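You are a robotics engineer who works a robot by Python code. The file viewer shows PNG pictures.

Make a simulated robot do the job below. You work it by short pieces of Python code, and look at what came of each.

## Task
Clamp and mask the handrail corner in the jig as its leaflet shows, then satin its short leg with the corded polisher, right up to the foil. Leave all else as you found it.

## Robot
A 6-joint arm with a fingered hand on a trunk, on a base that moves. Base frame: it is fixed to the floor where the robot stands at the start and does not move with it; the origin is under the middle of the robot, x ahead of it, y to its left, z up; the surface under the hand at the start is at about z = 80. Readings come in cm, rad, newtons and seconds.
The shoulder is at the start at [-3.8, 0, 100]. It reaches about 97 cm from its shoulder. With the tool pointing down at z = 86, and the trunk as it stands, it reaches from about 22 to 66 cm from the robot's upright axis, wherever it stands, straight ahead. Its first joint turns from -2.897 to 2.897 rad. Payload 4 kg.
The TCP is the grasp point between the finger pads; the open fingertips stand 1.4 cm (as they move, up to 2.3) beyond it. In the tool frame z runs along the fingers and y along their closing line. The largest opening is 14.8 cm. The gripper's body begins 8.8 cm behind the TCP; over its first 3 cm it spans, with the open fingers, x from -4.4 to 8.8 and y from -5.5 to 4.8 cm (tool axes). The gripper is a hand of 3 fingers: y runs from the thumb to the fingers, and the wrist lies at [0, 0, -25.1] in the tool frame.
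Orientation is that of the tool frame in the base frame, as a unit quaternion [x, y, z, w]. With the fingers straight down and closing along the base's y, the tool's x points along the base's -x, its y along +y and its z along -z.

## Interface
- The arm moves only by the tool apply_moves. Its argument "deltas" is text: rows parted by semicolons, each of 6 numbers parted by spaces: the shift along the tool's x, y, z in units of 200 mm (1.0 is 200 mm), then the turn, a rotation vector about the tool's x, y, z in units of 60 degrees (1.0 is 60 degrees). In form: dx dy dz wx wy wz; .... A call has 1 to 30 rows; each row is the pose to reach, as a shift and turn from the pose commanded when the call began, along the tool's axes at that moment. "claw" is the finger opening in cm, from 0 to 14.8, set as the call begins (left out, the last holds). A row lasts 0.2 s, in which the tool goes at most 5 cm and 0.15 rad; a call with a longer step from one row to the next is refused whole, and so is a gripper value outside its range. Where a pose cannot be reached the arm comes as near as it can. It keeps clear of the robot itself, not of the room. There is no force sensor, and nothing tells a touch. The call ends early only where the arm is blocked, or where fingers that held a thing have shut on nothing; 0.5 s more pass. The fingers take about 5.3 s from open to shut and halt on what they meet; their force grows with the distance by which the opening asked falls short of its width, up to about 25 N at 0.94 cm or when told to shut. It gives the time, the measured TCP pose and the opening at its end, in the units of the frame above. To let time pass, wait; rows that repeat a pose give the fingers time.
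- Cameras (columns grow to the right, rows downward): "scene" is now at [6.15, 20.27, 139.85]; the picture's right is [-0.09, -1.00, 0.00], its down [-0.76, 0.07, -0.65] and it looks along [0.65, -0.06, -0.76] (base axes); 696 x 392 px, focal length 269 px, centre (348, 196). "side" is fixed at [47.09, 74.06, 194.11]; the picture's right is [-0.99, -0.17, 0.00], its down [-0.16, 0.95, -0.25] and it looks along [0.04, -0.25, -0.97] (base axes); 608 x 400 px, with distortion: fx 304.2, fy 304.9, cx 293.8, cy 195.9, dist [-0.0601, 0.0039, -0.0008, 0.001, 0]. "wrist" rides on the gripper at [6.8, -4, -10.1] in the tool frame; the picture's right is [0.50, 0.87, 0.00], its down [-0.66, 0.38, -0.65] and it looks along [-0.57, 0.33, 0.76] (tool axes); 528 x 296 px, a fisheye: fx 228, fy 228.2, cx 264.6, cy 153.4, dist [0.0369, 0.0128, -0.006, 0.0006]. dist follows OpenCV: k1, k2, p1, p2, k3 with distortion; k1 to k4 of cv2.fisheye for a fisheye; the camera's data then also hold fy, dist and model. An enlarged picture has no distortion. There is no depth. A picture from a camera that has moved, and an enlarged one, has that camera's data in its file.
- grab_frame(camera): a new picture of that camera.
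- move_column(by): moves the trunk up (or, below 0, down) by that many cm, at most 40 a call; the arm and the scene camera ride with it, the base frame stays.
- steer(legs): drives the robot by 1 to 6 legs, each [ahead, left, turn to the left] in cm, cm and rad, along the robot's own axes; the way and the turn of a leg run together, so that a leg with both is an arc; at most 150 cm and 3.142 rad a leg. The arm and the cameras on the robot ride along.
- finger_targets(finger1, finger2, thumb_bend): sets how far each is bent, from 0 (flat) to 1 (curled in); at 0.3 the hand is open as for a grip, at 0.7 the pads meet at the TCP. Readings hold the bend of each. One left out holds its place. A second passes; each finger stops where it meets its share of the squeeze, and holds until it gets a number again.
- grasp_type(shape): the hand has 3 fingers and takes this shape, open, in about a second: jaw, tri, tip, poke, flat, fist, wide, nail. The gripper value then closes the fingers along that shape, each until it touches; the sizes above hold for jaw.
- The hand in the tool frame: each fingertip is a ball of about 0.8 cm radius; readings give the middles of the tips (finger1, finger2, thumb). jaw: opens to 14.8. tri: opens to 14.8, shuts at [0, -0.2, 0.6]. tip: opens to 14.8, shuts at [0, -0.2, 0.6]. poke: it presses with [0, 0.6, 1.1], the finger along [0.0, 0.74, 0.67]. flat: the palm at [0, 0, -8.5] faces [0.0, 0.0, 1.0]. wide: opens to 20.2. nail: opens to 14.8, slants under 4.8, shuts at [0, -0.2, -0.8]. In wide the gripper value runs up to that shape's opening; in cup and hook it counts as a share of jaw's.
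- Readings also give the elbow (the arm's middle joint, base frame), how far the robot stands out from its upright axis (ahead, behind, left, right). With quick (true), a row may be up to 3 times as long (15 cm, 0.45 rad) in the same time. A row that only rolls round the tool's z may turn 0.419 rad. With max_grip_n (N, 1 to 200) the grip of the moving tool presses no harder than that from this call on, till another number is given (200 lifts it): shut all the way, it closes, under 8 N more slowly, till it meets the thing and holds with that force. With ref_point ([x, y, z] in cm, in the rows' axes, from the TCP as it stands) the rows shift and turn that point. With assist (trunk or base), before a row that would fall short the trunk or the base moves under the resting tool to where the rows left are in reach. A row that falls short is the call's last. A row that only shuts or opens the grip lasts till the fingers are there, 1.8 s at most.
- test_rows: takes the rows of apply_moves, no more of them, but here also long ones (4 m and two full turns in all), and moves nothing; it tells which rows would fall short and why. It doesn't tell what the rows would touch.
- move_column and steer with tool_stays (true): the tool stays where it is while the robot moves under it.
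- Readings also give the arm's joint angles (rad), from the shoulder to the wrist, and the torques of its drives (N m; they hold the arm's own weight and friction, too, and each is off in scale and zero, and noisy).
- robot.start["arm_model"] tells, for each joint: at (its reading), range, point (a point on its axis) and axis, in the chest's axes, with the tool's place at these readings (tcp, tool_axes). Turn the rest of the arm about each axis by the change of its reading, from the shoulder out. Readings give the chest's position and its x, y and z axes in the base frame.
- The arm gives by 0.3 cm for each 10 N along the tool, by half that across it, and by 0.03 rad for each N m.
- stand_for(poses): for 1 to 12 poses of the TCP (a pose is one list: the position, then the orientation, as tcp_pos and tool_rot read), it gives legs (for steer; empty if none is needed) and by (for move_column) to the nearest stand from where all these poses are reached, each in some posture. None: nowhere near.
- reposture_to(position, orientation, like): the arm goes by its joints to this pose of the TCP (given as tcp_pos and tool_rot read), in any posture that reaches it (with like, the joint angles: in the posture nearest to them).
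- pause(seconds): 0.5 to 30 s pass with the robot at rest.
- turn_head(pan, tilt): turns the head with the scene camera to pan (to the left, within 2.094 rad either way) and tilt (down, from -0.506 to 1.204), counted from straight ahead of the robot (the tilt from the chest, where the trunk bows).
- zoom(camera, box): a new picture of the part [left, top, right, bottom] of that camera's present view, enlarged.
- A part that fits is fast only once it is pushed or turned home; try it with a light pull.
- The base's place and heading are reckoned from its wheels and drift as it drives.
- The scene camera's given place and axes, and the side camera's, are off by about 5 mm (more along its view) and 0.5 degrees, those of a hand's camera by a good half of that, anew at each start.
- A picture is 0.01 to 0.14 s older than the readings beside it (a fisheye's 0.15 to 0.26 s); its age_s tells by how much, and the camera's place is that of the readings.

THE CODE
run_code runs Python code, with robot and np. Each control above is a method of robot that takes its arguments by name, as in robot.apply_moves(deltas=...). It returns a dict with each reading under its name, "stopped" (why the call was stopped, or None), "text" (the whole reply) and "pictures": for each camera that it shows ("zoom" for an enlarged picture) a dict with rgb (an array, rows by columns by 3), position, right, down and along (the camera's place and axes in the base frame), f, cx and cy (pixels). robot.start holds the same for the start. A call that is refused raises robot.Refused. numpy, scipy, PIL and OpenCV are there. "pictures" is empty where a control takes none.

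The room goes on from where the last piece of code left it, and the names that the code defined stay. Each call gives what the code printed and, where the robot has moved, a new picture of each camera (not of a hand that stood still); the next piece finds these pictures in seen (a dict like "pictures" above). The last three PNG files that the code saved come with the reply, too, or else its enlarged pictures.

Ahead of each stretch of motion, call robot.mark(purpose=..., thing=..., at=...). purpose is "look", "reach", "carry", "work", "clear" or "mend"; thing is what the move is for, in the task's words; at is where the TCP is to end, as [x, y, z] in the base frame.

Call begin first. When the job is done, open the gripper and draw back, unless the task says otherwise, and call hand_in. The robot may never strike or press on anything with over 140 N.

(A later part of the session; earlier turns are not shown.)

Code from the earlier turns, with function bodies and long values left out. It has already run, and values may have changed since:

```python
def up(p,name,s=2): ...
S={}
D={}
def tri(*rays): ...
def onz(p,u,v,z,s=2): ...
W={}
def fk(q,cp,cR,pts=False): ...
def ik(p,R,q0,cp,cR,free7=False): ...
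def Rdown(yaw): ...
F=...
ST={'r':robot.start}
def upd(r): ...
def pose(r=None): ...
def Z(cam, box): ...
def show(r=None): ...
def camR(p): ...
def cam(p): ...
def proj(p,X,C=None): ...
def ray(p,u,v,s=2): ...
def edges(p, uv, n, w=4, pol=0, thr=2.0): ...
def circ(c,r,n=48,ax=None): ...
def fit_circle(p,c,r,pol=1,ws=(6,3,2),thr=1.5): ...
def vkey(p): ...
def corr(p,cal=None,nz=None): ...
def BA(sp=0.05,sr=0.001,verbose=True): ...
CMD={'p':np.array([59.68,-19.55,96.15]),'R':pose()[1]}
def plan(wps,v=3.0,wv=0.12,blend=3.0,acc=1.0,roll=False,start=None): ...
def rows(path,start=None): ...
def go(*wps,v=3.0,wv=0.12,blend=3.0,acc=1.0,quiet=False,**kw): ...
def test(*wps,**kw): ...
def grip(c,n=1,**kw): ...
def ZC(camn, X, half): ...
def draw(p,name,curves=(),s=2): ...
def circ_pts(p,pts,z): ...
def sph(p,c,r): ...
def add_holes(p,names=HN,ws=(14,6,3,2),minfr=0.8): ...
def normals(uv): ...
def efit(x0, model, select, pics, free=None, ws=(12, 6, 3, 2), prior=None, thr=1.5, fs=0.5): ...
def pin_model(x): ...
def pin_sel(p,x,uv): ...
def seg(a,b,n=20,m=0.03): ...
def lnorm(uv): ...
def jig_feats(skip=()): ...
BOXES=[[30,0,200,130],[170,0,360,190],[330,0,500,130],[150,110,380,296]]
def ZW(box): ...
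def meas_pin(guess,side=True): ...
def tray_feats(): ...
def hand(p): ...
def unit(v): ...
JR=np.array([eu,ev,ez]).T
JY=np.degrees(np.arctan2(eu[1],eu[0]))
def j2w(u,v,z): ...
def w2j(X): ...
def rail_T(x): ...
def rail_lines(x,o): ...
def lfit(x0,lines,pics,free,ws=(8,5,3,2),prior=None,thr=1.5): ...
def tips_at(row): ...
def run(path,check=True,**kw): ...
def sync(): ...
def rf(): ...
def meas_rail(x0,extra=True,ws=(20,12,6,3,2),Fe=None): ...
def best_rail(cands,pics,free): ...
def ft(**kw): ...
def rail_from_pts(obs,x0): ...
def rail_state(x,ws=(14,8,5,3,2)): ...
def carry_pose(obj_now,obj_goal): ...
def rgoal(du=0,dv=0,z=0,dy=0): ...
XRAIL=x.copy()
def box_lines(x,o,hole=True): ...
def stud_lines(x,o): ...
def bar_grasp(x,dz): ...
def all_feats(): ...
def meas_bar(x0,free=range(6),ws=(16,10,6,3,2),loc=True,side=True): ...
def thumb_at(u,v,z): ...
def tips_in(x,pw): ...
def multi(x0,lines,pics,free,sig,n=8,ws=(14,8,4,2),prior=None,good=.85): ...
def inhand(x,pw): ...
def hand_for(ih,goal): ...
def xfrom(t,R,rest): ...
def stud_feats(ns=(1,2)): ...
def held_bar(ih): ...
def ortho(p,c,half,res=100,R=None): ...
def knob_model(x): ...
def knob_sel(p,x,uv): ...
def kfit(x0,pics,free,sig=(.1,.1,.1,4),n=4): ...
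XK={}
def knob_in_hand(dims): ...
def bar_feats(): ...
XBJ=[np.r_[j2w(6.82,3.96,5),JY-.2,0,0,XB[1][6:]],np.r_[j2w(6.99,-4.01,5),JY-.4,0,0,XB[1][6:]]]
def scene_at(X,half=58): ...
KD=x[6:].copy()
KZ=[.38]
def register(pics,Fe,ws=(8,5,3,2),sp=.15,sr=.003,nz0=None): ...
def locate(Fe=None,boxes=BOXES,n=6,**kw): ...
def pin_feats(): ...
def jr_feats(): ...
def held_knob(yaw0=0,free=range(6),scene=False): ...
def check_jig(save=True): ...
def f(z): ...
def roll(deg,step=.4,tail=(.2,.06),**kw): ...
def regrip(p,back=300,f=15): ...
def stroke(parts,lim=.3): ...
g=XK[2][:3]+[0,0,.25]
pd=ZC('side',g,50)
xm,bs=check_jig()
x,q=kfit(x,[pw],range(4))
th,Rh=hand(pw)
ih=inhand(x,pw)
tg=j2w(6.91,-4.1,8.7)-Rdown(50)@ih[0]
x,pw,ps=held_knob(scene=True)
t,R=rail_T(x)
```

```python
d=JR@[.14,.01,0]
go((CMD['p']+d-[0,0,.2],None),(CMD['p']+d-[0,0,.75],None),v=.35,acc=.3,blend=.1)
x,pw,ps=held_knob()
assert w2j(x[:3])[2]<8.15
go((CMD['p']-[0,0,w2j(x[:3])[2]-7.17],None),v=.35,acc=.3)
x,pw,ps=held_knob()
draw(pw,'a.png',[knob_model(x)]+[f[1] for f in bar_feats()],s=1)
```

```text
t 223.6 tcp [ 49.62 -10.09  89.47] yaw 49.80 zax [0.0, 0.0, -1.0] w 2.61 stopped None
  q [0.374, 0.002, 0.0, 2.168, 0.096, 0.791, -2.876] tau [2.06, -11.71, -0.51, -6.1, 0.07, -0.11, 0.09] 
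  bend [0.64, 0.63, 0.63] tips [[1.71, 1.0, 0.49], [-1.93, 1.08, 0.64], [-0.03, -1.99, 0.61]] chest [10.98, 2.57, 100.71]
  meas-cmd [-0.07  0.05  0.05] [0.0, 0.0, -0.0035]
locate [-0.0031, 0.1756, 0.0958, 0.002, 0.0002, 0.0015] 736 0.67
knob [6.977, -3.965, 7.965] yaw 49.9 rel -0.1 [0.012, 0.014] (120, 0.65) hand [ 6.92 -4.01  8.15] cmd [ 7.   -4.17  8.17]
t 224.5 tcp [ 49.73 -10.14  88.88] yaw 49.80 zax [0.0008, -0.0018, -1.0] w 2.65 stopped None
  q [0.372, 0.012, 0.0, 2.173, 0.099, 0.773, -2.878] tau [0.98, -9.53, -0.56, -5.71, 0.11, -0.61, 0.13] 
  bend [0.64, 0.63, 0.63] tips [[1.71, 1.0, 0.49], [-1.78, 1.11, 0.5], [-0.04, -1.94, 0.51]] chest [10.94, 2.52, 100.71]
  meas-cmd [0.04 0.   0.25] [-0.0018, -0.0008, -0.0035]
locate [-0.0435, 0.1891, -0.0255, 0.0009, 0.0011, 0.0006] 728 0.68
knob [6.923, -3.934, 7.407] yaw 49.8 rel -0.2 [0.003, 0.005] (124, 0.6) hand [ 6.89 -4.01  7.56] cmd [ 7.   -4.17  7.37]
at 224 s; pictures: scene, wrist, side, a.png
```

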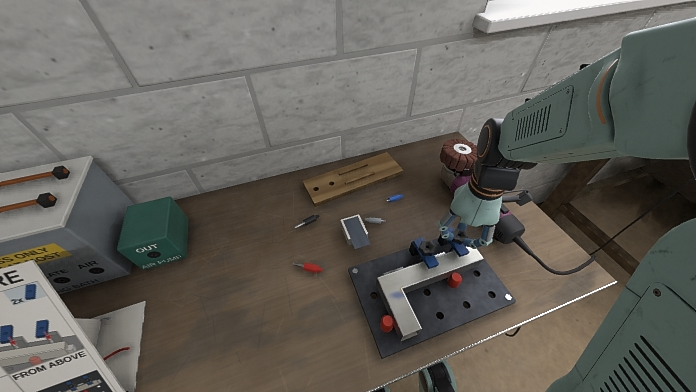

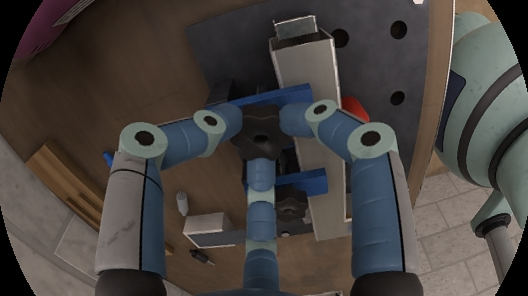

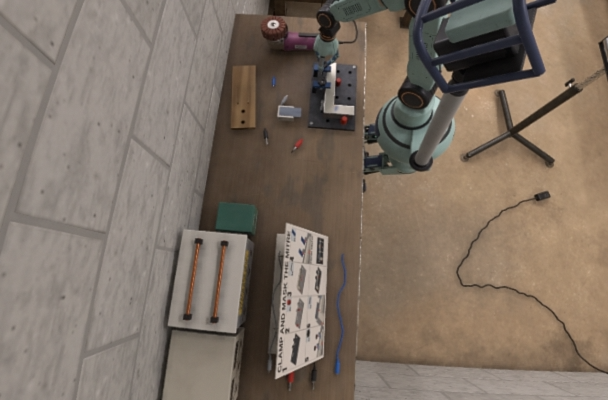

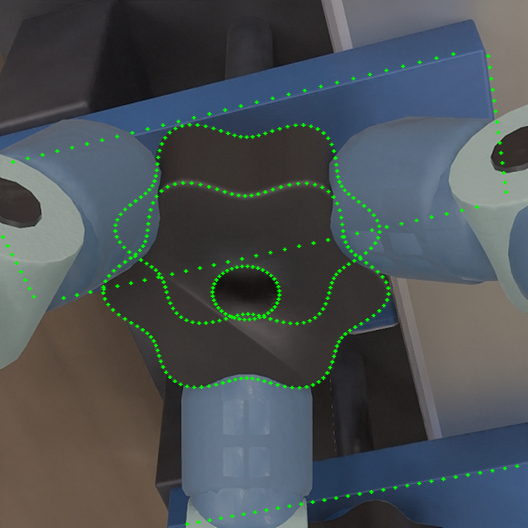

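```python
robot.mark(purpose="work", thing="second star knob", at=j2w(6.95,-4.1,6.65).tolist())
t=stroke([330]);x,pw,ps=held_knob()
assert not t and w2j(x[:3])[2]<7.37
for z in (7.05,6.95,6.85):
    regrip(j2w(6.96,-4.1,z));t=stroke([300]);KZ[0]=.35;x,pw,ps=held_knob()
    if t: break
draw(pw,'a.png',[knob_model(x)]+[f[1] for f in bar_feats()],s=1)
```

```text
roll 330 q7 2.868 tau [1.78, -9.54, -0.44, -5.08, 0.14, -0.14, 0.1] lag 0.006 tips [[1.71, 1.0, 0.49], [-1.88, 1.02, 0.58], [0.05, -1.99, 0.58]]
locate [-0.0309, -0.0871, -0.0476, -0.0008, -0.004, 0.0043] 514 0.4
knob [6.892, -4.154, 7.314] yaw 79.7 rel -0.9 [-0.009, -0.001] (126, 0.65) hand [ 6.85 -4.23  7.43] cmd [ 7.   -4.17  7.37]
  roll -300 q7 -2.374 tau [1.77, -11.37, -0.37, -5.81, 0.03, -0.08, 0.1] lag 0.005 tips [[2.69, 1.5, 0.57], [-2.75, 1.48, 0.6], [0.0, -3.08, 0.57]]
  width 2.63
  roll 300 q7 2.866 tau [1.77, -14.46, -0.38, -7.34, -0.04, -0.14, 0.19] lag 0.006 tips [[1.72, 1.11, 0.52], [-1.82, 0.96, 0.59], [0.03, -1.94, 0.49]]
locate [-0.0639, 0.1628, -0.07, 0.0016, 0.0035, -0.0006] 798 0.63
knob [6.902, -3.961, 7.189] yaw 79.3 rel -1.0 [0.0, 0.004] (133, 0.72) hand [ 6.87 -3.98  6.76] cmd [ 6.96 -4.1   7.05]
  roll -300 q7 -2.367 tau [1.41, -11.84, -0.47, -5.88, 0.01, -0.01, 0.12] lag 0.005 tips [[2.61, 1.48, 0.55], [-2.73, 1.65, 0.58], [-0.01, -3.11, 0.58]]
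  width 2.73
  roll 300 q7 2.873 tau [4.14, -12.88, -0.3, -7.1, -0.41, -0.2, 0.15] lag -0.001 tips [[1.81, 0.99, 0.49], [-1.81, 0.96, 0.43], [0.04, -2.04, 0.46]]
locate [-0.123, 0.0774, 0.132, -0.0006, -0.0031, 0.0054] 517 0.39
knob [6.88, -4.195, 7.22] yaw 79.6 rel -0.7 [-0.005, 0.002] (138, 0.72) hand [ 6.89 -4.2   6.79] cmd [ 6.96 -4.1   6.95]
  roll -300 q7 -2.368 tau [1.53, -11.64, -0.44, -6.07, 0.02, -0.02, 0.11] lag 0.007 tips [[2.64, 1.55, 0.57], [-2.7, 1.52, 0.6], [0.07, -3.07, 0.52]]
  width 2.71
  roll 300 q7 2.882 tau [2.09, -13.02, -0.45, -6.97, -0.09, -0.15, 0.11] lag -0.002 tips [[1.71, 0.96, 0.54], [-1.8, 0.88, 0.55], [-0.04, -1.95, 0.47]]
locate [0.0737, 0.2418, -0.0928, 0.002, 0.0024, 0.011] 765 0.65
knob [6.895, -3.973, 6.979] yaw 79.9 rel -0.9 [0.001, 0.004] (136, 0.71) hand [ 6.86 -4.01  6.58] cmd [ 6.96 -4.1   6.85]
at 258 s; pictures: scene, wrist, side, a.png
```

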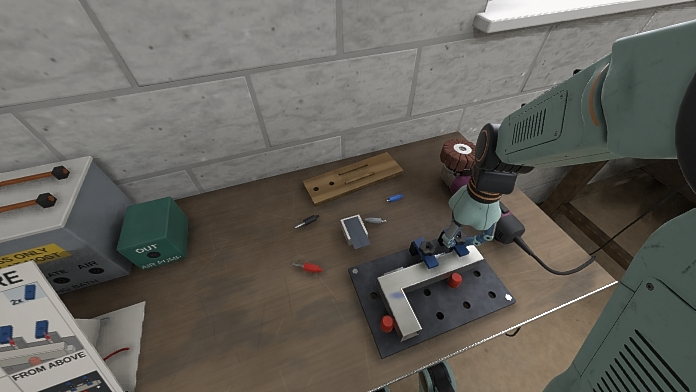

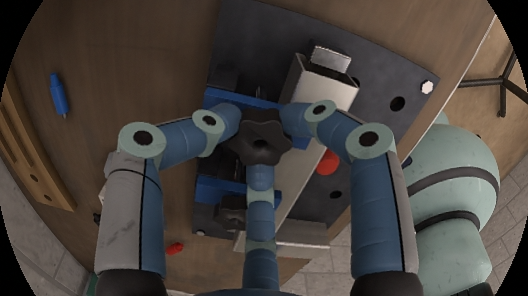

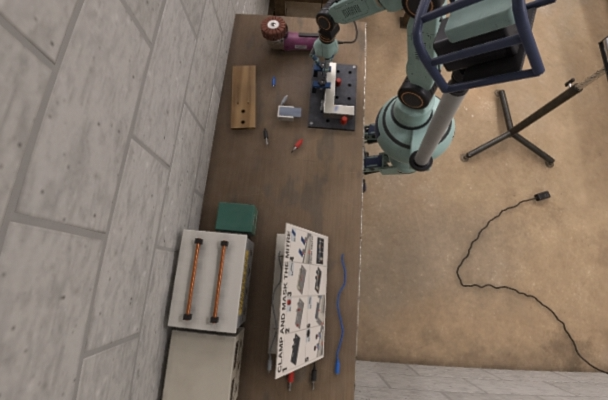

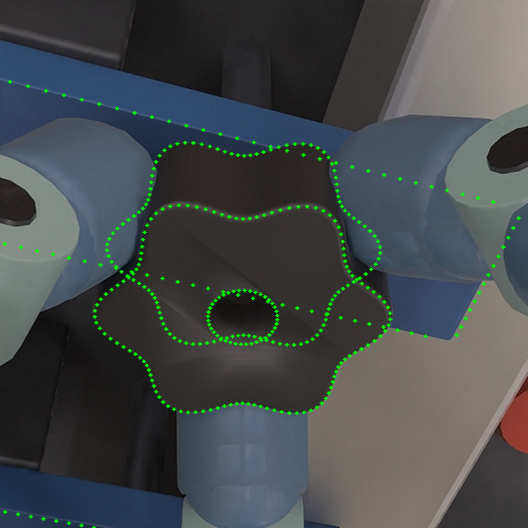

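```python
regrip(j2w(6.96,-4.1,6.7),f=25);t=stroke([240,64],.15);x,pw,ps=held_knob(yaw0=12)
draw(pw,'a.png',[knob_model(x)]+[f[1] for f in bar_feats()],s=1)
for k,(a,b) in F.items(): X,e=tri(ray(S['foil'],*a),ray(D['tray'],*b));print(k,X,w2j(X),e)
def foil_lines(x,o):
    t,R=rail_T(x);L,w=x[6:8];c=np.array([[L,w,0],[-L,w,0],[-L,-w,0],[L,-w,0]])/2
    return [t+seg(c[i],c[(i+1)%4],50 if i%2==0 else 26,.03)@R.T for i in range(4)]
XF,q=lfit([*np.mean([tri(ray(S['foil'],*a),ray(D['tray'],*b))[0] for a,b in list(F.values())[:4]],0),JY,0,0,9,4.1],foil_lines,[S['foil'],D['tray'],D['jig'],W['foilC']],[0,1,2,3,6,7],ws=(4,3,2));print(XF,q)
draw(W['foilC'],'b.png',foil_lines(XF,0))
```

```text
roll -300 q7 -2.361 tau [2.03, -11.79, -0.58, -5.99, 0.07, -0.03, 0.15] lag 0.001 tips [[2.71, 1.61, 0.59], [-2.72, 1.51, 0.58], [0.07, -3.08, 0.62]]
  width 2.81
  roll 240 q7 1.831 tau [4.14, -15.03, -0.42, -7.71, -0.32, -0.41, 0.24] lag 0.000 tips [[1.79, 0.95, 0.54], [-1.76, 0.97, 0.49], [0.06, -1.86, 0.45]]
  roll 64 q7 2.941 tau [8.19, -14.14, -0.53, -7.83, -0.84, -0.41, 0.77] lag 0.011 tips [[2.04, 0.6, 0.54], [-1.24, 1.34, 0.45], [0.06, -1.86, 0.45]]
locate [0.0857, 0.1988, -0.1123, -0.0005, 0.0037, 0.0075] 676 0.57
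knob [6.901, -3.957, 6.868] yaw 96.2 rel 19.2 [-0.001, 0.006] (130, 0.7) hand [ 7.   -3.76  6.32] cmd [ 6.96 -4.1   6.7 ]
fFL [64.06 13.55 83.13] [23.47 18.11  1.88] [0.01 0.01]
fFR [64.52  9.42 83.02] [23.55 13.96  1.76] [0.02 0.02]
fNR [55.49  8.63 83.14] [14.49 14.    1.88] [0.02 0.02]
fNL [55.13 12.71 83.16] [14.49 18.09  1.91] [0. 0.]
bNLbot [58.16 13.49 80.16] [17.59 18.59 -1.09] [0.01 0.01]
[59.83 11.06 83.08  5.21  0.    0.    8.99  4.11] (608, 0.99)
at 270 s; pictures: scene, wrist, side, a.png, b.png
```

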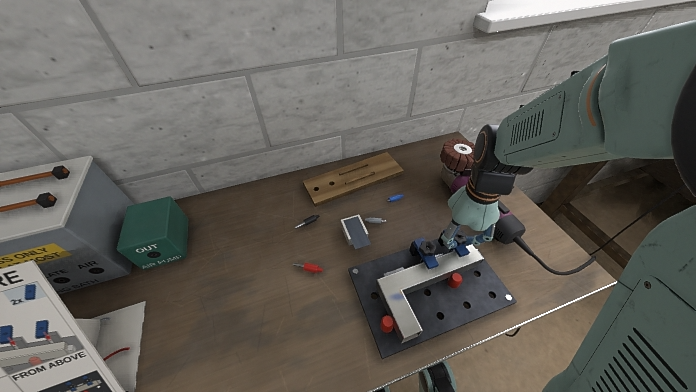

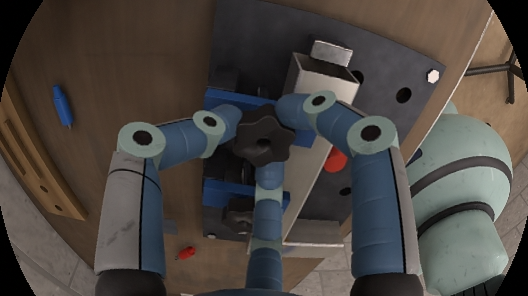

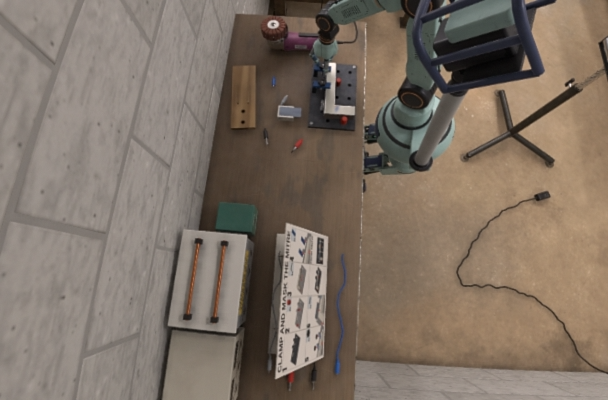

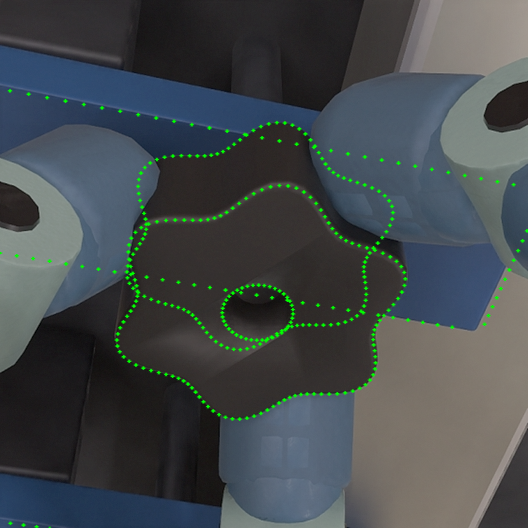

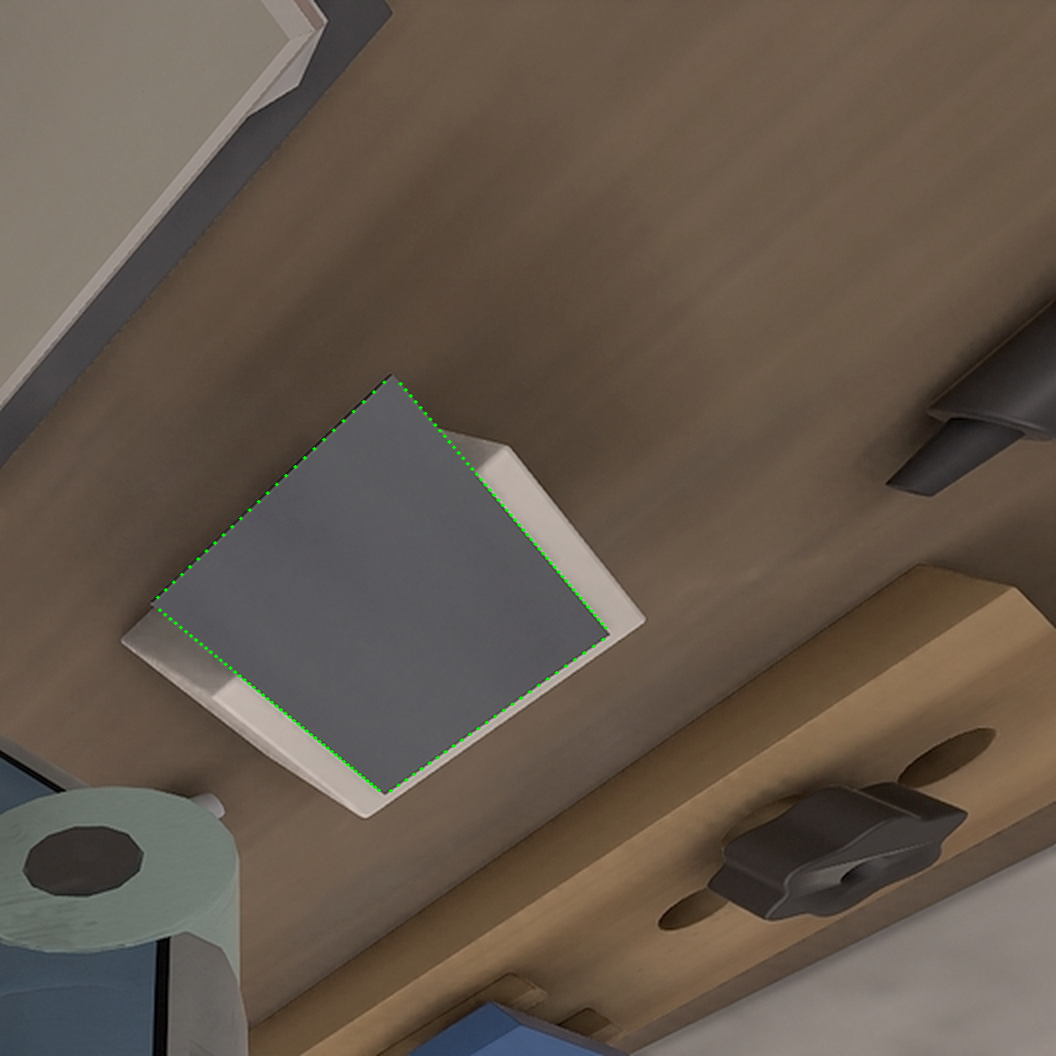

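```python
yc=np.degrees(np.arctan2(CMD['R'][1,1],CMD['R'][0,1]))-90;back=(-83.8-yc)%360;print(yc,back)
regrip(j2w(6.96,-4.1,6.62),back=back,f=25)
r=roll(48)
if r['joint torques'][6]<1.3: r=roll(min(12,(1.42-r['joint torques'][6])/.022))
x,pw,ps=held_knob(yaw0=26)
draw(pw,'a.png',[knob_model(x)]+[f[1] for f in bar_feats()],s=1)
```

```text
76.00000000000003 200.2
  roll -200.2 q7 -0.555 tau [1.42, -11.71, -0.56, -5.92, 0.0, 0.04, 0.17] lag -0.001 tips [[2.65, 1.5, 0.6], [-2.72, 1.59, 0.63], [-0.07, -3.06, 0.57]]
  width 2.62
  roll 48 q7 0.262 tau [-2.92, -14.04, -0.52, -8.78, 2.42, -1.13, 1.08] lag 0.022 tips [[2.4, 0.34, 0.49], [-0.95, 1.59, 0.45], [-0.05, -2.0, 0.43]]
  roll 12 q7 0.456 tau [-0.85, -14.23, -0.43, -9.79, 2.05, -1.69, 1.39] lag 0.036 tips [[2.31, 0.33, 0.53], [-0.95, 1.59, 0.45], [-0.05, -2.0, 0.43]]
locate [-0.0016, -0.0851, -0.1548, -0.0019, 0.0015, -0.0002] 413 0.7
knob [6.86, -3.851, 7.275] yaw -116.1 rel 25.7 [-0.144, -0.022] (66, 0.48) hand [ 6.51 -4.19  6.39] cmd [ 6.96 -4.1   6.62]
at 277 s; pictures: scene, wrist, side, a.png
```

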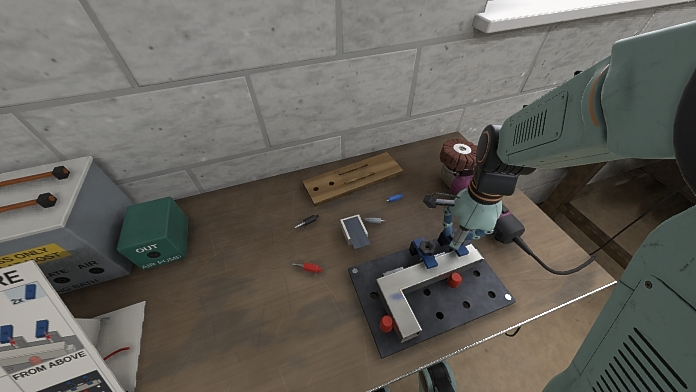

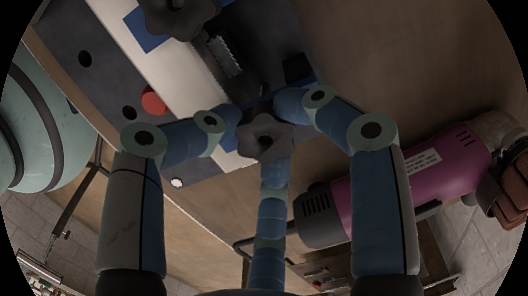

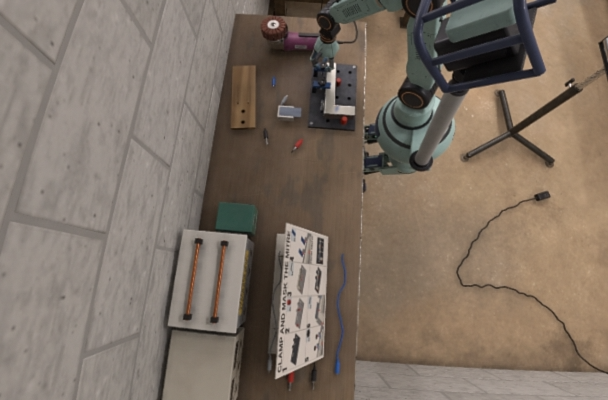

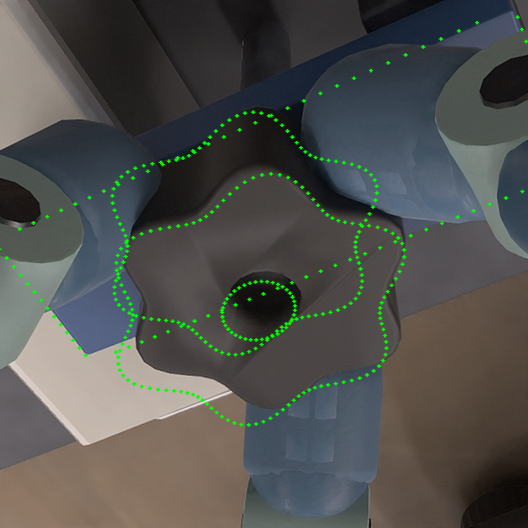

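```python
import inspect
print(CMD['p'], w2j(CMD['p']))
r=ST['r']
print({k:v for k,v in r.items() if k not in('pictures','text')})
```

```text
[ 49.65 -10.08  87.87] [ 6.96 -4.1   6.62]
{'stopped': None, 'time_s': 277.5, 'tcp_pos': [49.3, -10.04, 87.79], 'tool_rot': [0.945, 0.328, -0.002, -0.004], 'gripper_width': 2.55, 'shape': 'jaw', 'bend': [0.63, 0.66, 0.63], 'fingertips': [[2.31, 0.33, 0.53], [-0.95, 1.59, 0.45], [-0.05, -2.0, 0.43]], 'joint angles': [0.377, 0.033, 0.0, 2.187, 0.108, 0.75, 0.456], 'joint torques': [-0.85, -14.23, -0.43, -9.79, 2.05, -1.69, 1.39], 'elbow': [25.89, 0.85, 135.66], "joints allow a turn about the tool's z of": [2.443, -3.491], 'trunk travel left (down, up)': [-15.0, 16.7], 'robot x, y, heading': [17.92, 2.0, -0.002], 'stands out': [37.9, 31.6, 35.0, 26.0], 'chest position': [10.9, 2.54, 100.63], 'chest axes': [[0.9808, 0.0009, -0.1951], [-0.0008, 1.0, 0.0004], [0.1951, -0.0002, 0.9808]], 'head pan, tilt': [-0.248, 0.86]}
at 277 s; pictures: none, as the robot has not moved
```

```python
p1=CMD['p']+[0,0,6.5]
robot.mark(purpose='clear',thing='star knob',at=p1.tolist())
go((CMD['p'],-120),wv=.1,acc=3,claw=4.6)
go((p1,-116),v=2.5)
check_jig()
```

```text
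t 279.0 tcp [ 49.6  -10.18  87.86] yaw -120.00 zax [0.0007, 0.0027, -1.0] w 4.62 stopped None
  q [0.374, 0.031, 0.0, 2.183, 0.11, 0.747, 0.077] tau [1.38, -12.39, -0.54, -5.67, 0.06, -0.04, 0.11] 
  bend [0.57, 0.58, 0.58] tips [[2.71, 1.58, 0.59], [-2.62, 1.56, 0.62], [0.05, -3.1, 0.57]] chest [11.06, 2.56, 100.74]
  meas-cmd [-0.05 -0.1  -0.01] [0.0027, -0.0007, 0.0]
t 280.6 tcp [ 49.7  -10.15  94.37] yaw -116.24 zax [0.0045, 0.0004, -1.0] w 4.61 stopped None
  q [0.387, -0.077, 0.0, 2.1, 0.096, 0.934, 0.021] tau [1.83, -11.21, -0.54, -6.5, 0.13, 0.12, 0.1] 
  bend [0.57, 0.58, 0.58] tips [[2.71, 1.58, 0.59], [-2.62, 1.56, 0.62], [0.05, -3.1, 0.57]] chest [11.07, 2.55, 100.74]
  meas-cmd [ 0.05 -0.07 -0.  ] [0.0004, -0.0045, -0.0043]
rail [ 5.03 16.77  0.  ] 1.02 (391, 0.82) (278, 0.920863309352518)
bar [6.81 4.04 5.  ] -2.37 (237, 0.89)
bar [ 7.01 -4.    5.  ] -1.31 (247, 0.88)
at 281 s; pictures: scene, wrist, side, b.png, c.png
```

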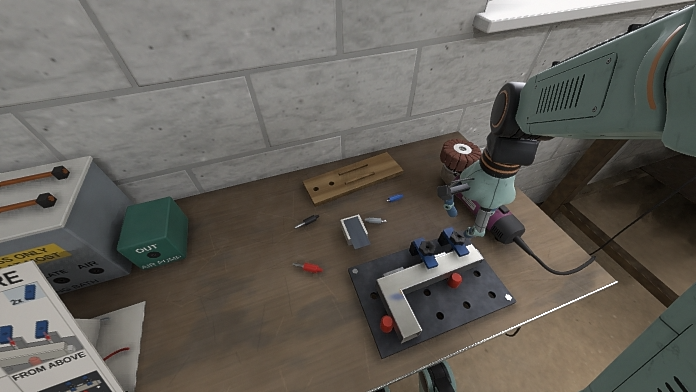

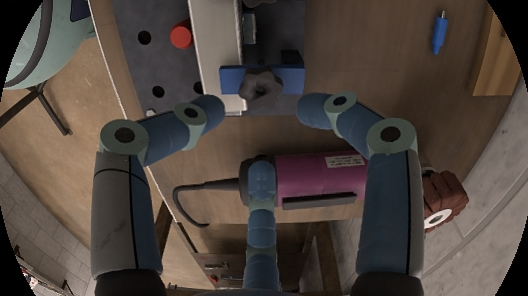

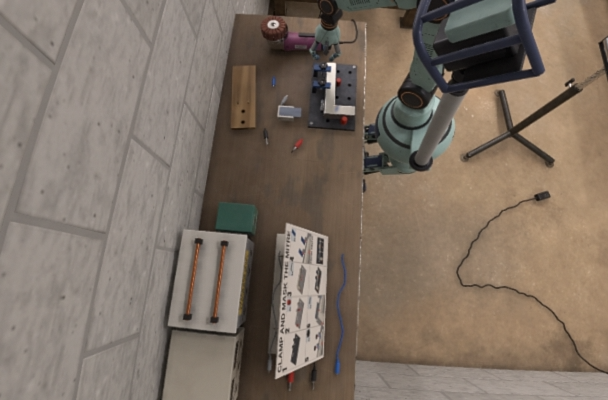

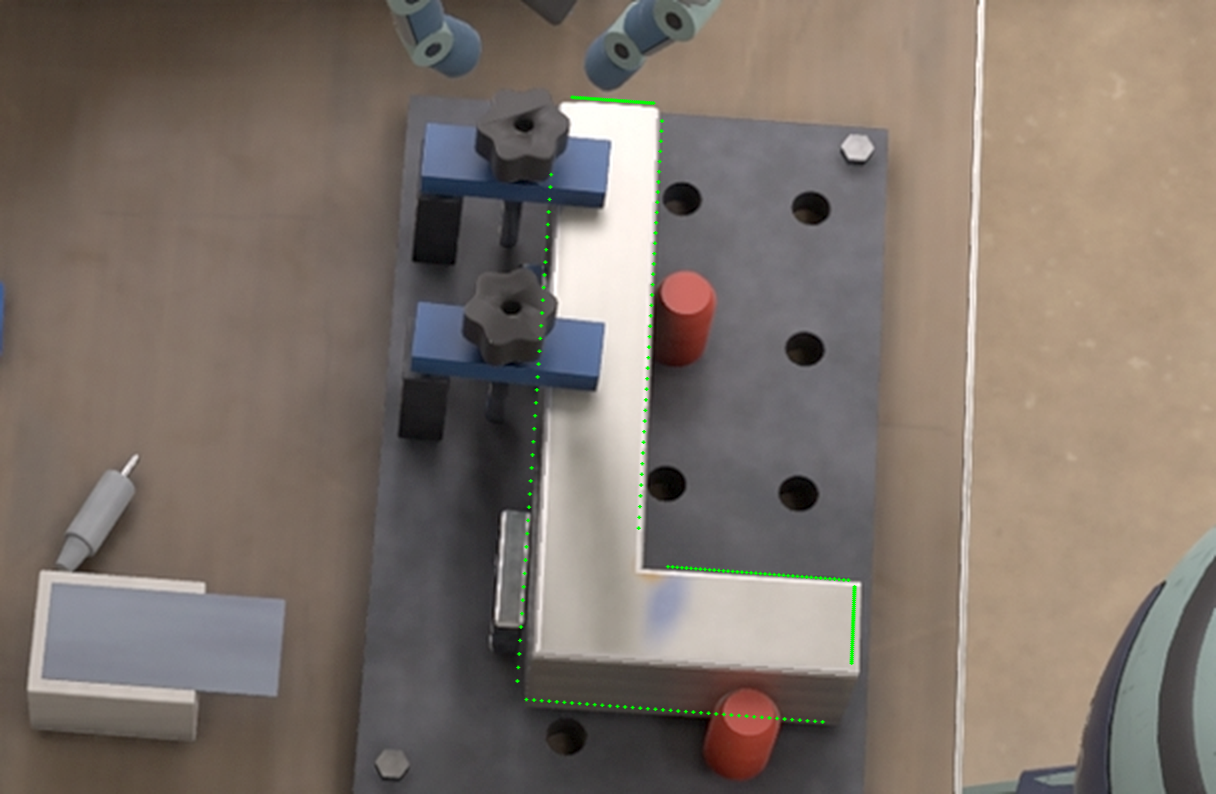

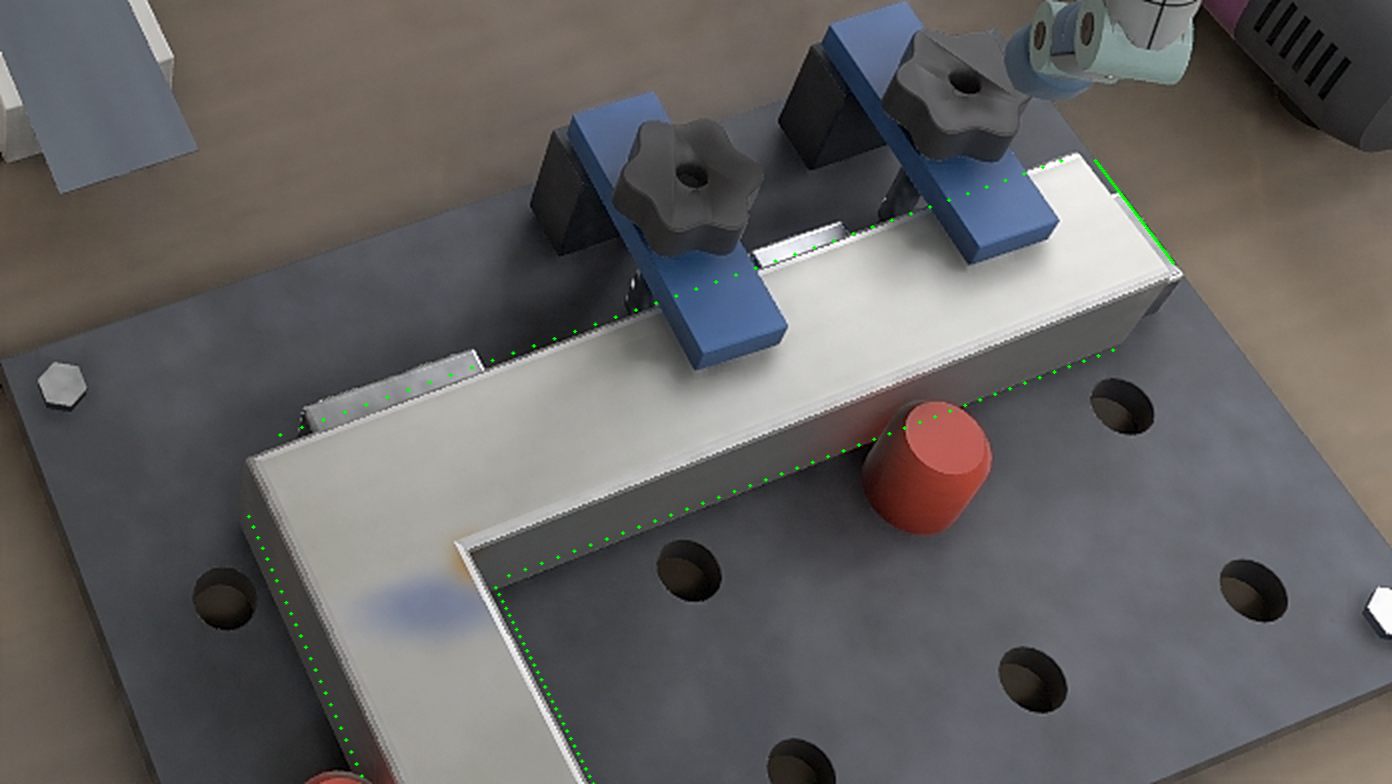

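```python
print(XRAIL, w2j(np.array(XRAIL[:3])), XRAIL[3]-JY)
print(list(S.keys()),list(D.keys()),list(W.keys()))
pj=ZC('side',j2w(3,5,3),55);ps=ZC('scene',j2w(1,10,3),58)
o=register([ps],jig_feats(['h_L2','h_b1']));print(o)
draw(pj,'b.png',[f[1] for f in jig_feats(['h_L2','h_b1'])]);draw(ps,'c.png',[])
pw=ZW([130,0,350,150]);draw(pw,'a.png',[])
```

```text
[46.15 10.27 81.25  5.3   0.    0.   24.2  12.2   4.  ] [ 5.33 16.49  0.  ] 0.04999999999999982
['jig', 'tray', 'foil', 'rail', 'pol', 'jig1', 'tray1', 'pol1', 'ref1'] ['pol', 'jig', 'tray', 'rail', 'L2p', 'stA'] ['jig0', 'pol0', 'tray0', 'pol1', 'jig1', 'tray1', 'pinA', 'tipsA', 'railA', 'pinB', 'pinB2', 'L2a', 'L2b', 'L2c', 'L2p', 'pin2A', 'foilA', 'bar1A', 'st1A', 'st2A', 'st1B', 'st2B', 'polside', 'stC', 'foilC', 'stD', 'knob2A', 'polB', 'polC', 'polD', 'polE', 'sock']
(array([ 0.07,  0.05, -0.03,  0.  , -0.  ,  0.  ]), 154, 0.961038961038961)
at 281 s; pictures: b.png, c.png, a.png
```

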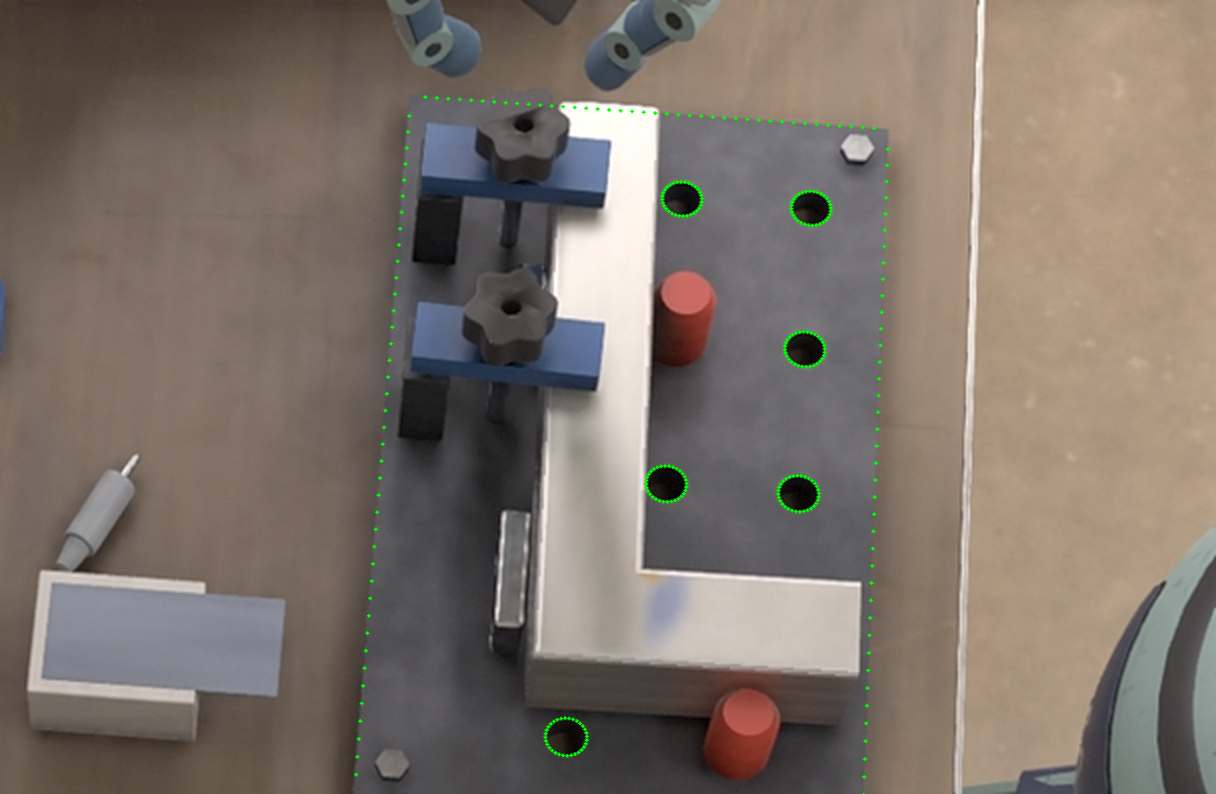

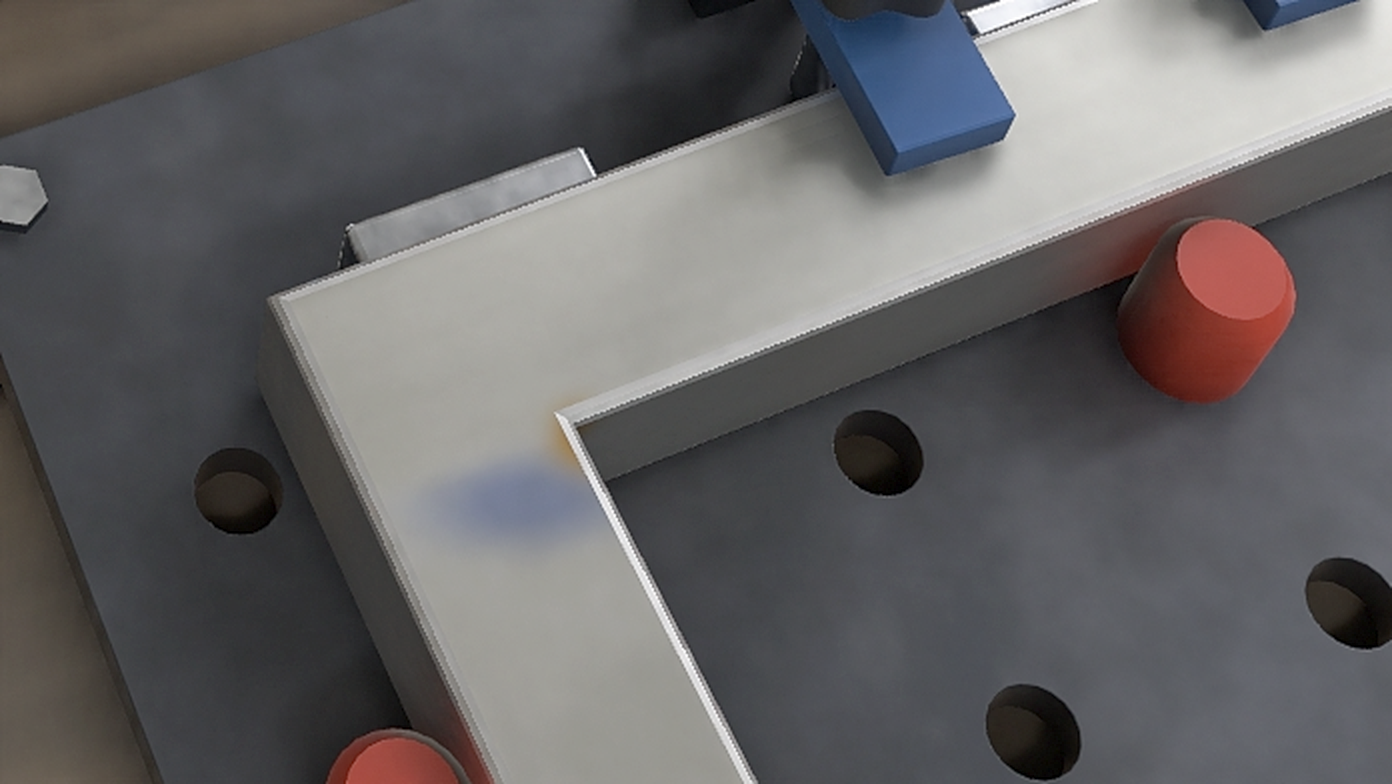

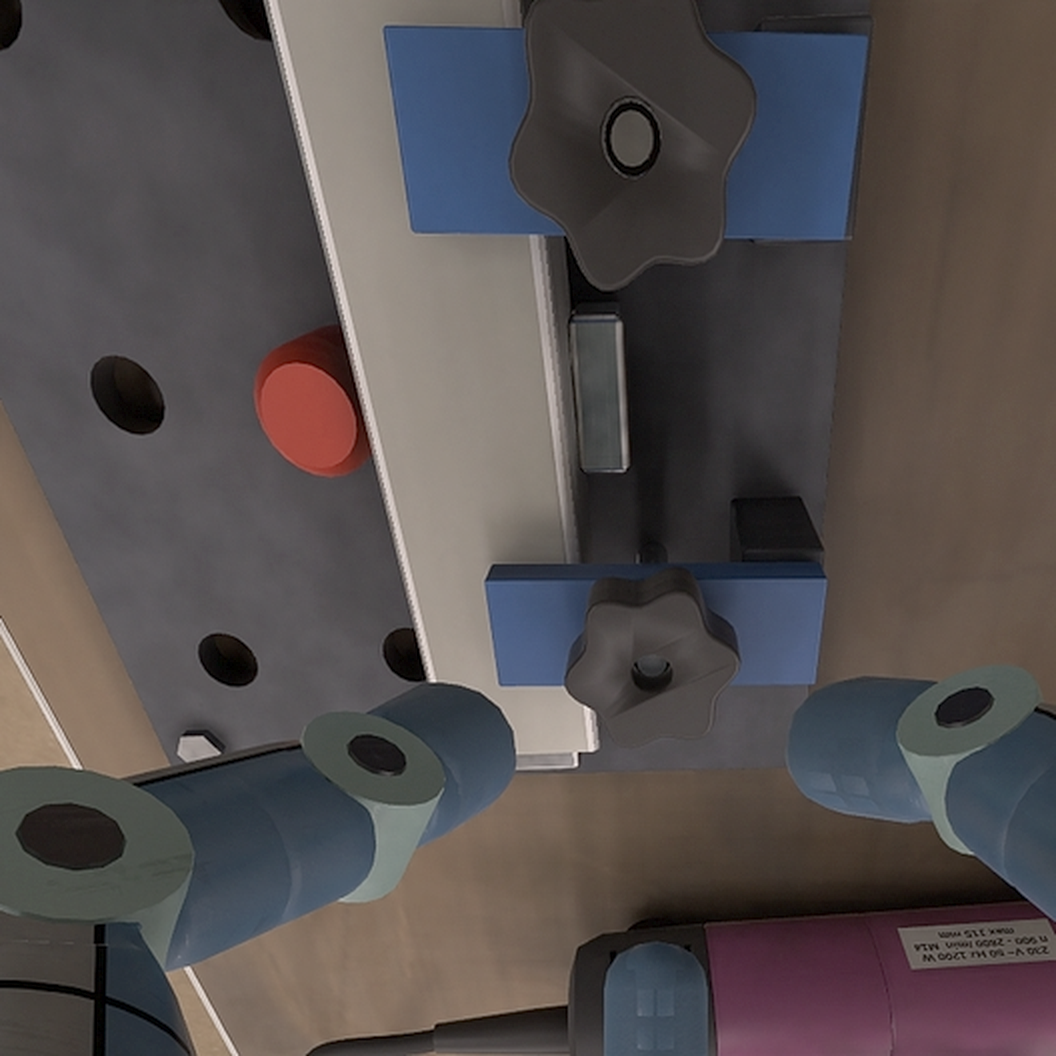

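```python
for k in ['stC','foilC','stD','knob2A','polB','polC','polD','polE','sock']:
    p=W[k]
    if isinstance(p,list): p=p[0]
    print(k,w2j(hand(p)[0]),p['rgb'].shape)
names=[n for n,v in globals().items() if isinstance(v,dict) and 'rgb' in v]
for n in names:
    v=globals()[n];print(n,v.get('cam'),np.round(v['position'],1),v['rgb'].shape, round(v['f']))
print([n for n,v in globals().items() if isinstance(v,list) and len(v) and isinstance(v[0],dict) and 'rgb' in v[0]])
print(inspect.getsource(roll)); print(BOXES)
```

```text
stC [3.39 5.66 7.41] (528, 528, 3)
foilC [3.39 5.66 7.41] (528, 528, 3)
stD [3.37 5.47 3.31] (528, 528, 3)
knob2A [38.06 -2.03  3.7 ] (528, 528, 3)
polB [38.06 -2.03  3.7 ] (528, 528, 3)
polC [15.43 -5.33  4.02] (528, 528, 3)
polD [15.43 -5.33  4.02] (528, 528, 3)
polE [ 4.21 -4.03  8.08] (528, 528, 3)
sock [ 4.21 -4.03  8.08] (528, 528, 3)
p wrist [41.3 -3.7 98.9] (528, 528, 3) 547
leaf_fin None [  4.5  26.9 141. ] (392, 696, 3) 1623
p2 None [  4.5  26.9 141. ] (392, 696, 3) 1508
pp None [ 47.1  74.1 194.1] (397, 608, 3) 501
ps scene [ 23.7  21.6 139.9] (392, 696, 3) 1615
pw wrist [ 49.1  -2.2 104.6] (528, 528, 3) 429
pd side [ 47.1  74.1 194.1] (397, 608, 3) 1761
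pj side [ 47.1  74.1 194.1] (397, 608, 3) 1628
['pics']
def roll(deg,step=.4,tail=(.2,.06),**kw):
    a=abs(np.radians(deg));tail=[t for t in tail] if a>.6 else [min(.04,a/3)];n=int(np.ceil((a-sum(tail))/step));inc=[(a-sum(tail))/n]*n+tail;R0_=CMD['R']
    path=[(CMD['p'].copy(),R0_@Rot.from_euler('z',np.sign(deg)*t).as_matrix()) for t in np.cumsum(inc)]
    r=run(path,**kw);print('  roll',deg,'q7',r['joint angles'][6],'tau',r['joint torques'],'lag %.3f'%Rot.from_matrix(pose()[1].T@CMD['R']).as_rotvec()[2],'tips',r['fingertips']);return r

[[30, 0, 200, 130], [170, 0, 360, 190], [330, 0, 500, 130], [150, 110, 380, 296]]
at 281 s; pictures: none, as the robot has not moved
```

```python
pics=locate(jig_feats(['h_L2','h_b1'])+tray_feats())
pj=ZC('side',j2w(3,5,3),55);ps=ZC('scene',j2w(0,13,3),58);ps2=ZC('scene',j2w(2,-2,3),58);print(register([ps,ps2],jig_feats(['h_L2','h_b1'])))
xm,q=multi(XRAIL,rail_lines,[pj,ps,ps2,pics[1]],[0,1,3],[.3,.3,0,1],n=10);print('rail',w2j(xm[:3]),round(xm[3]-JY,2),q)
xm2,q=lfit(xm,rail_lines,[pj,ps,ps2,pics[1]],[0,1,2,3,4,5],ws=(4,3,2));print('rail',w2j(xm2[:3]),round(xm2[3]-JY,2),xm2[4:6]*57.3,q)
pins=[circ(j2w(u,v,z),1.25,32) for u,v in((0,0),(-3.21,17.82)) for z in (0,)]
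draw(ps,'a.png',rail_lines(xm,cam(ps)[0])+pins);draw(ps2,'b.png',rail_lines(xm,cam(ps)[0])+pins);draw(pics[1],'c.png',rail_lines(xm,cam(pics[1])[0])+pins)
```

```text
locate [0.1119, -0.1176, -0.1446, -0.0004, 0.0003, 0.0008] 436 0.87
(array([ 0.06, -0.  ,  0.  ,  0.  , -0.  ,  0.  ]), 267, 0.8764044943820225)
rail [ 5.03 16.77  0.  ] 1.02 (489, 0.78)
rail [ 5.02 16.77 -0.04] 1.02 [-0.11  0.4 ] (490, 0.8)
at 281 s; pictures: a.png, b.png, c.png
```

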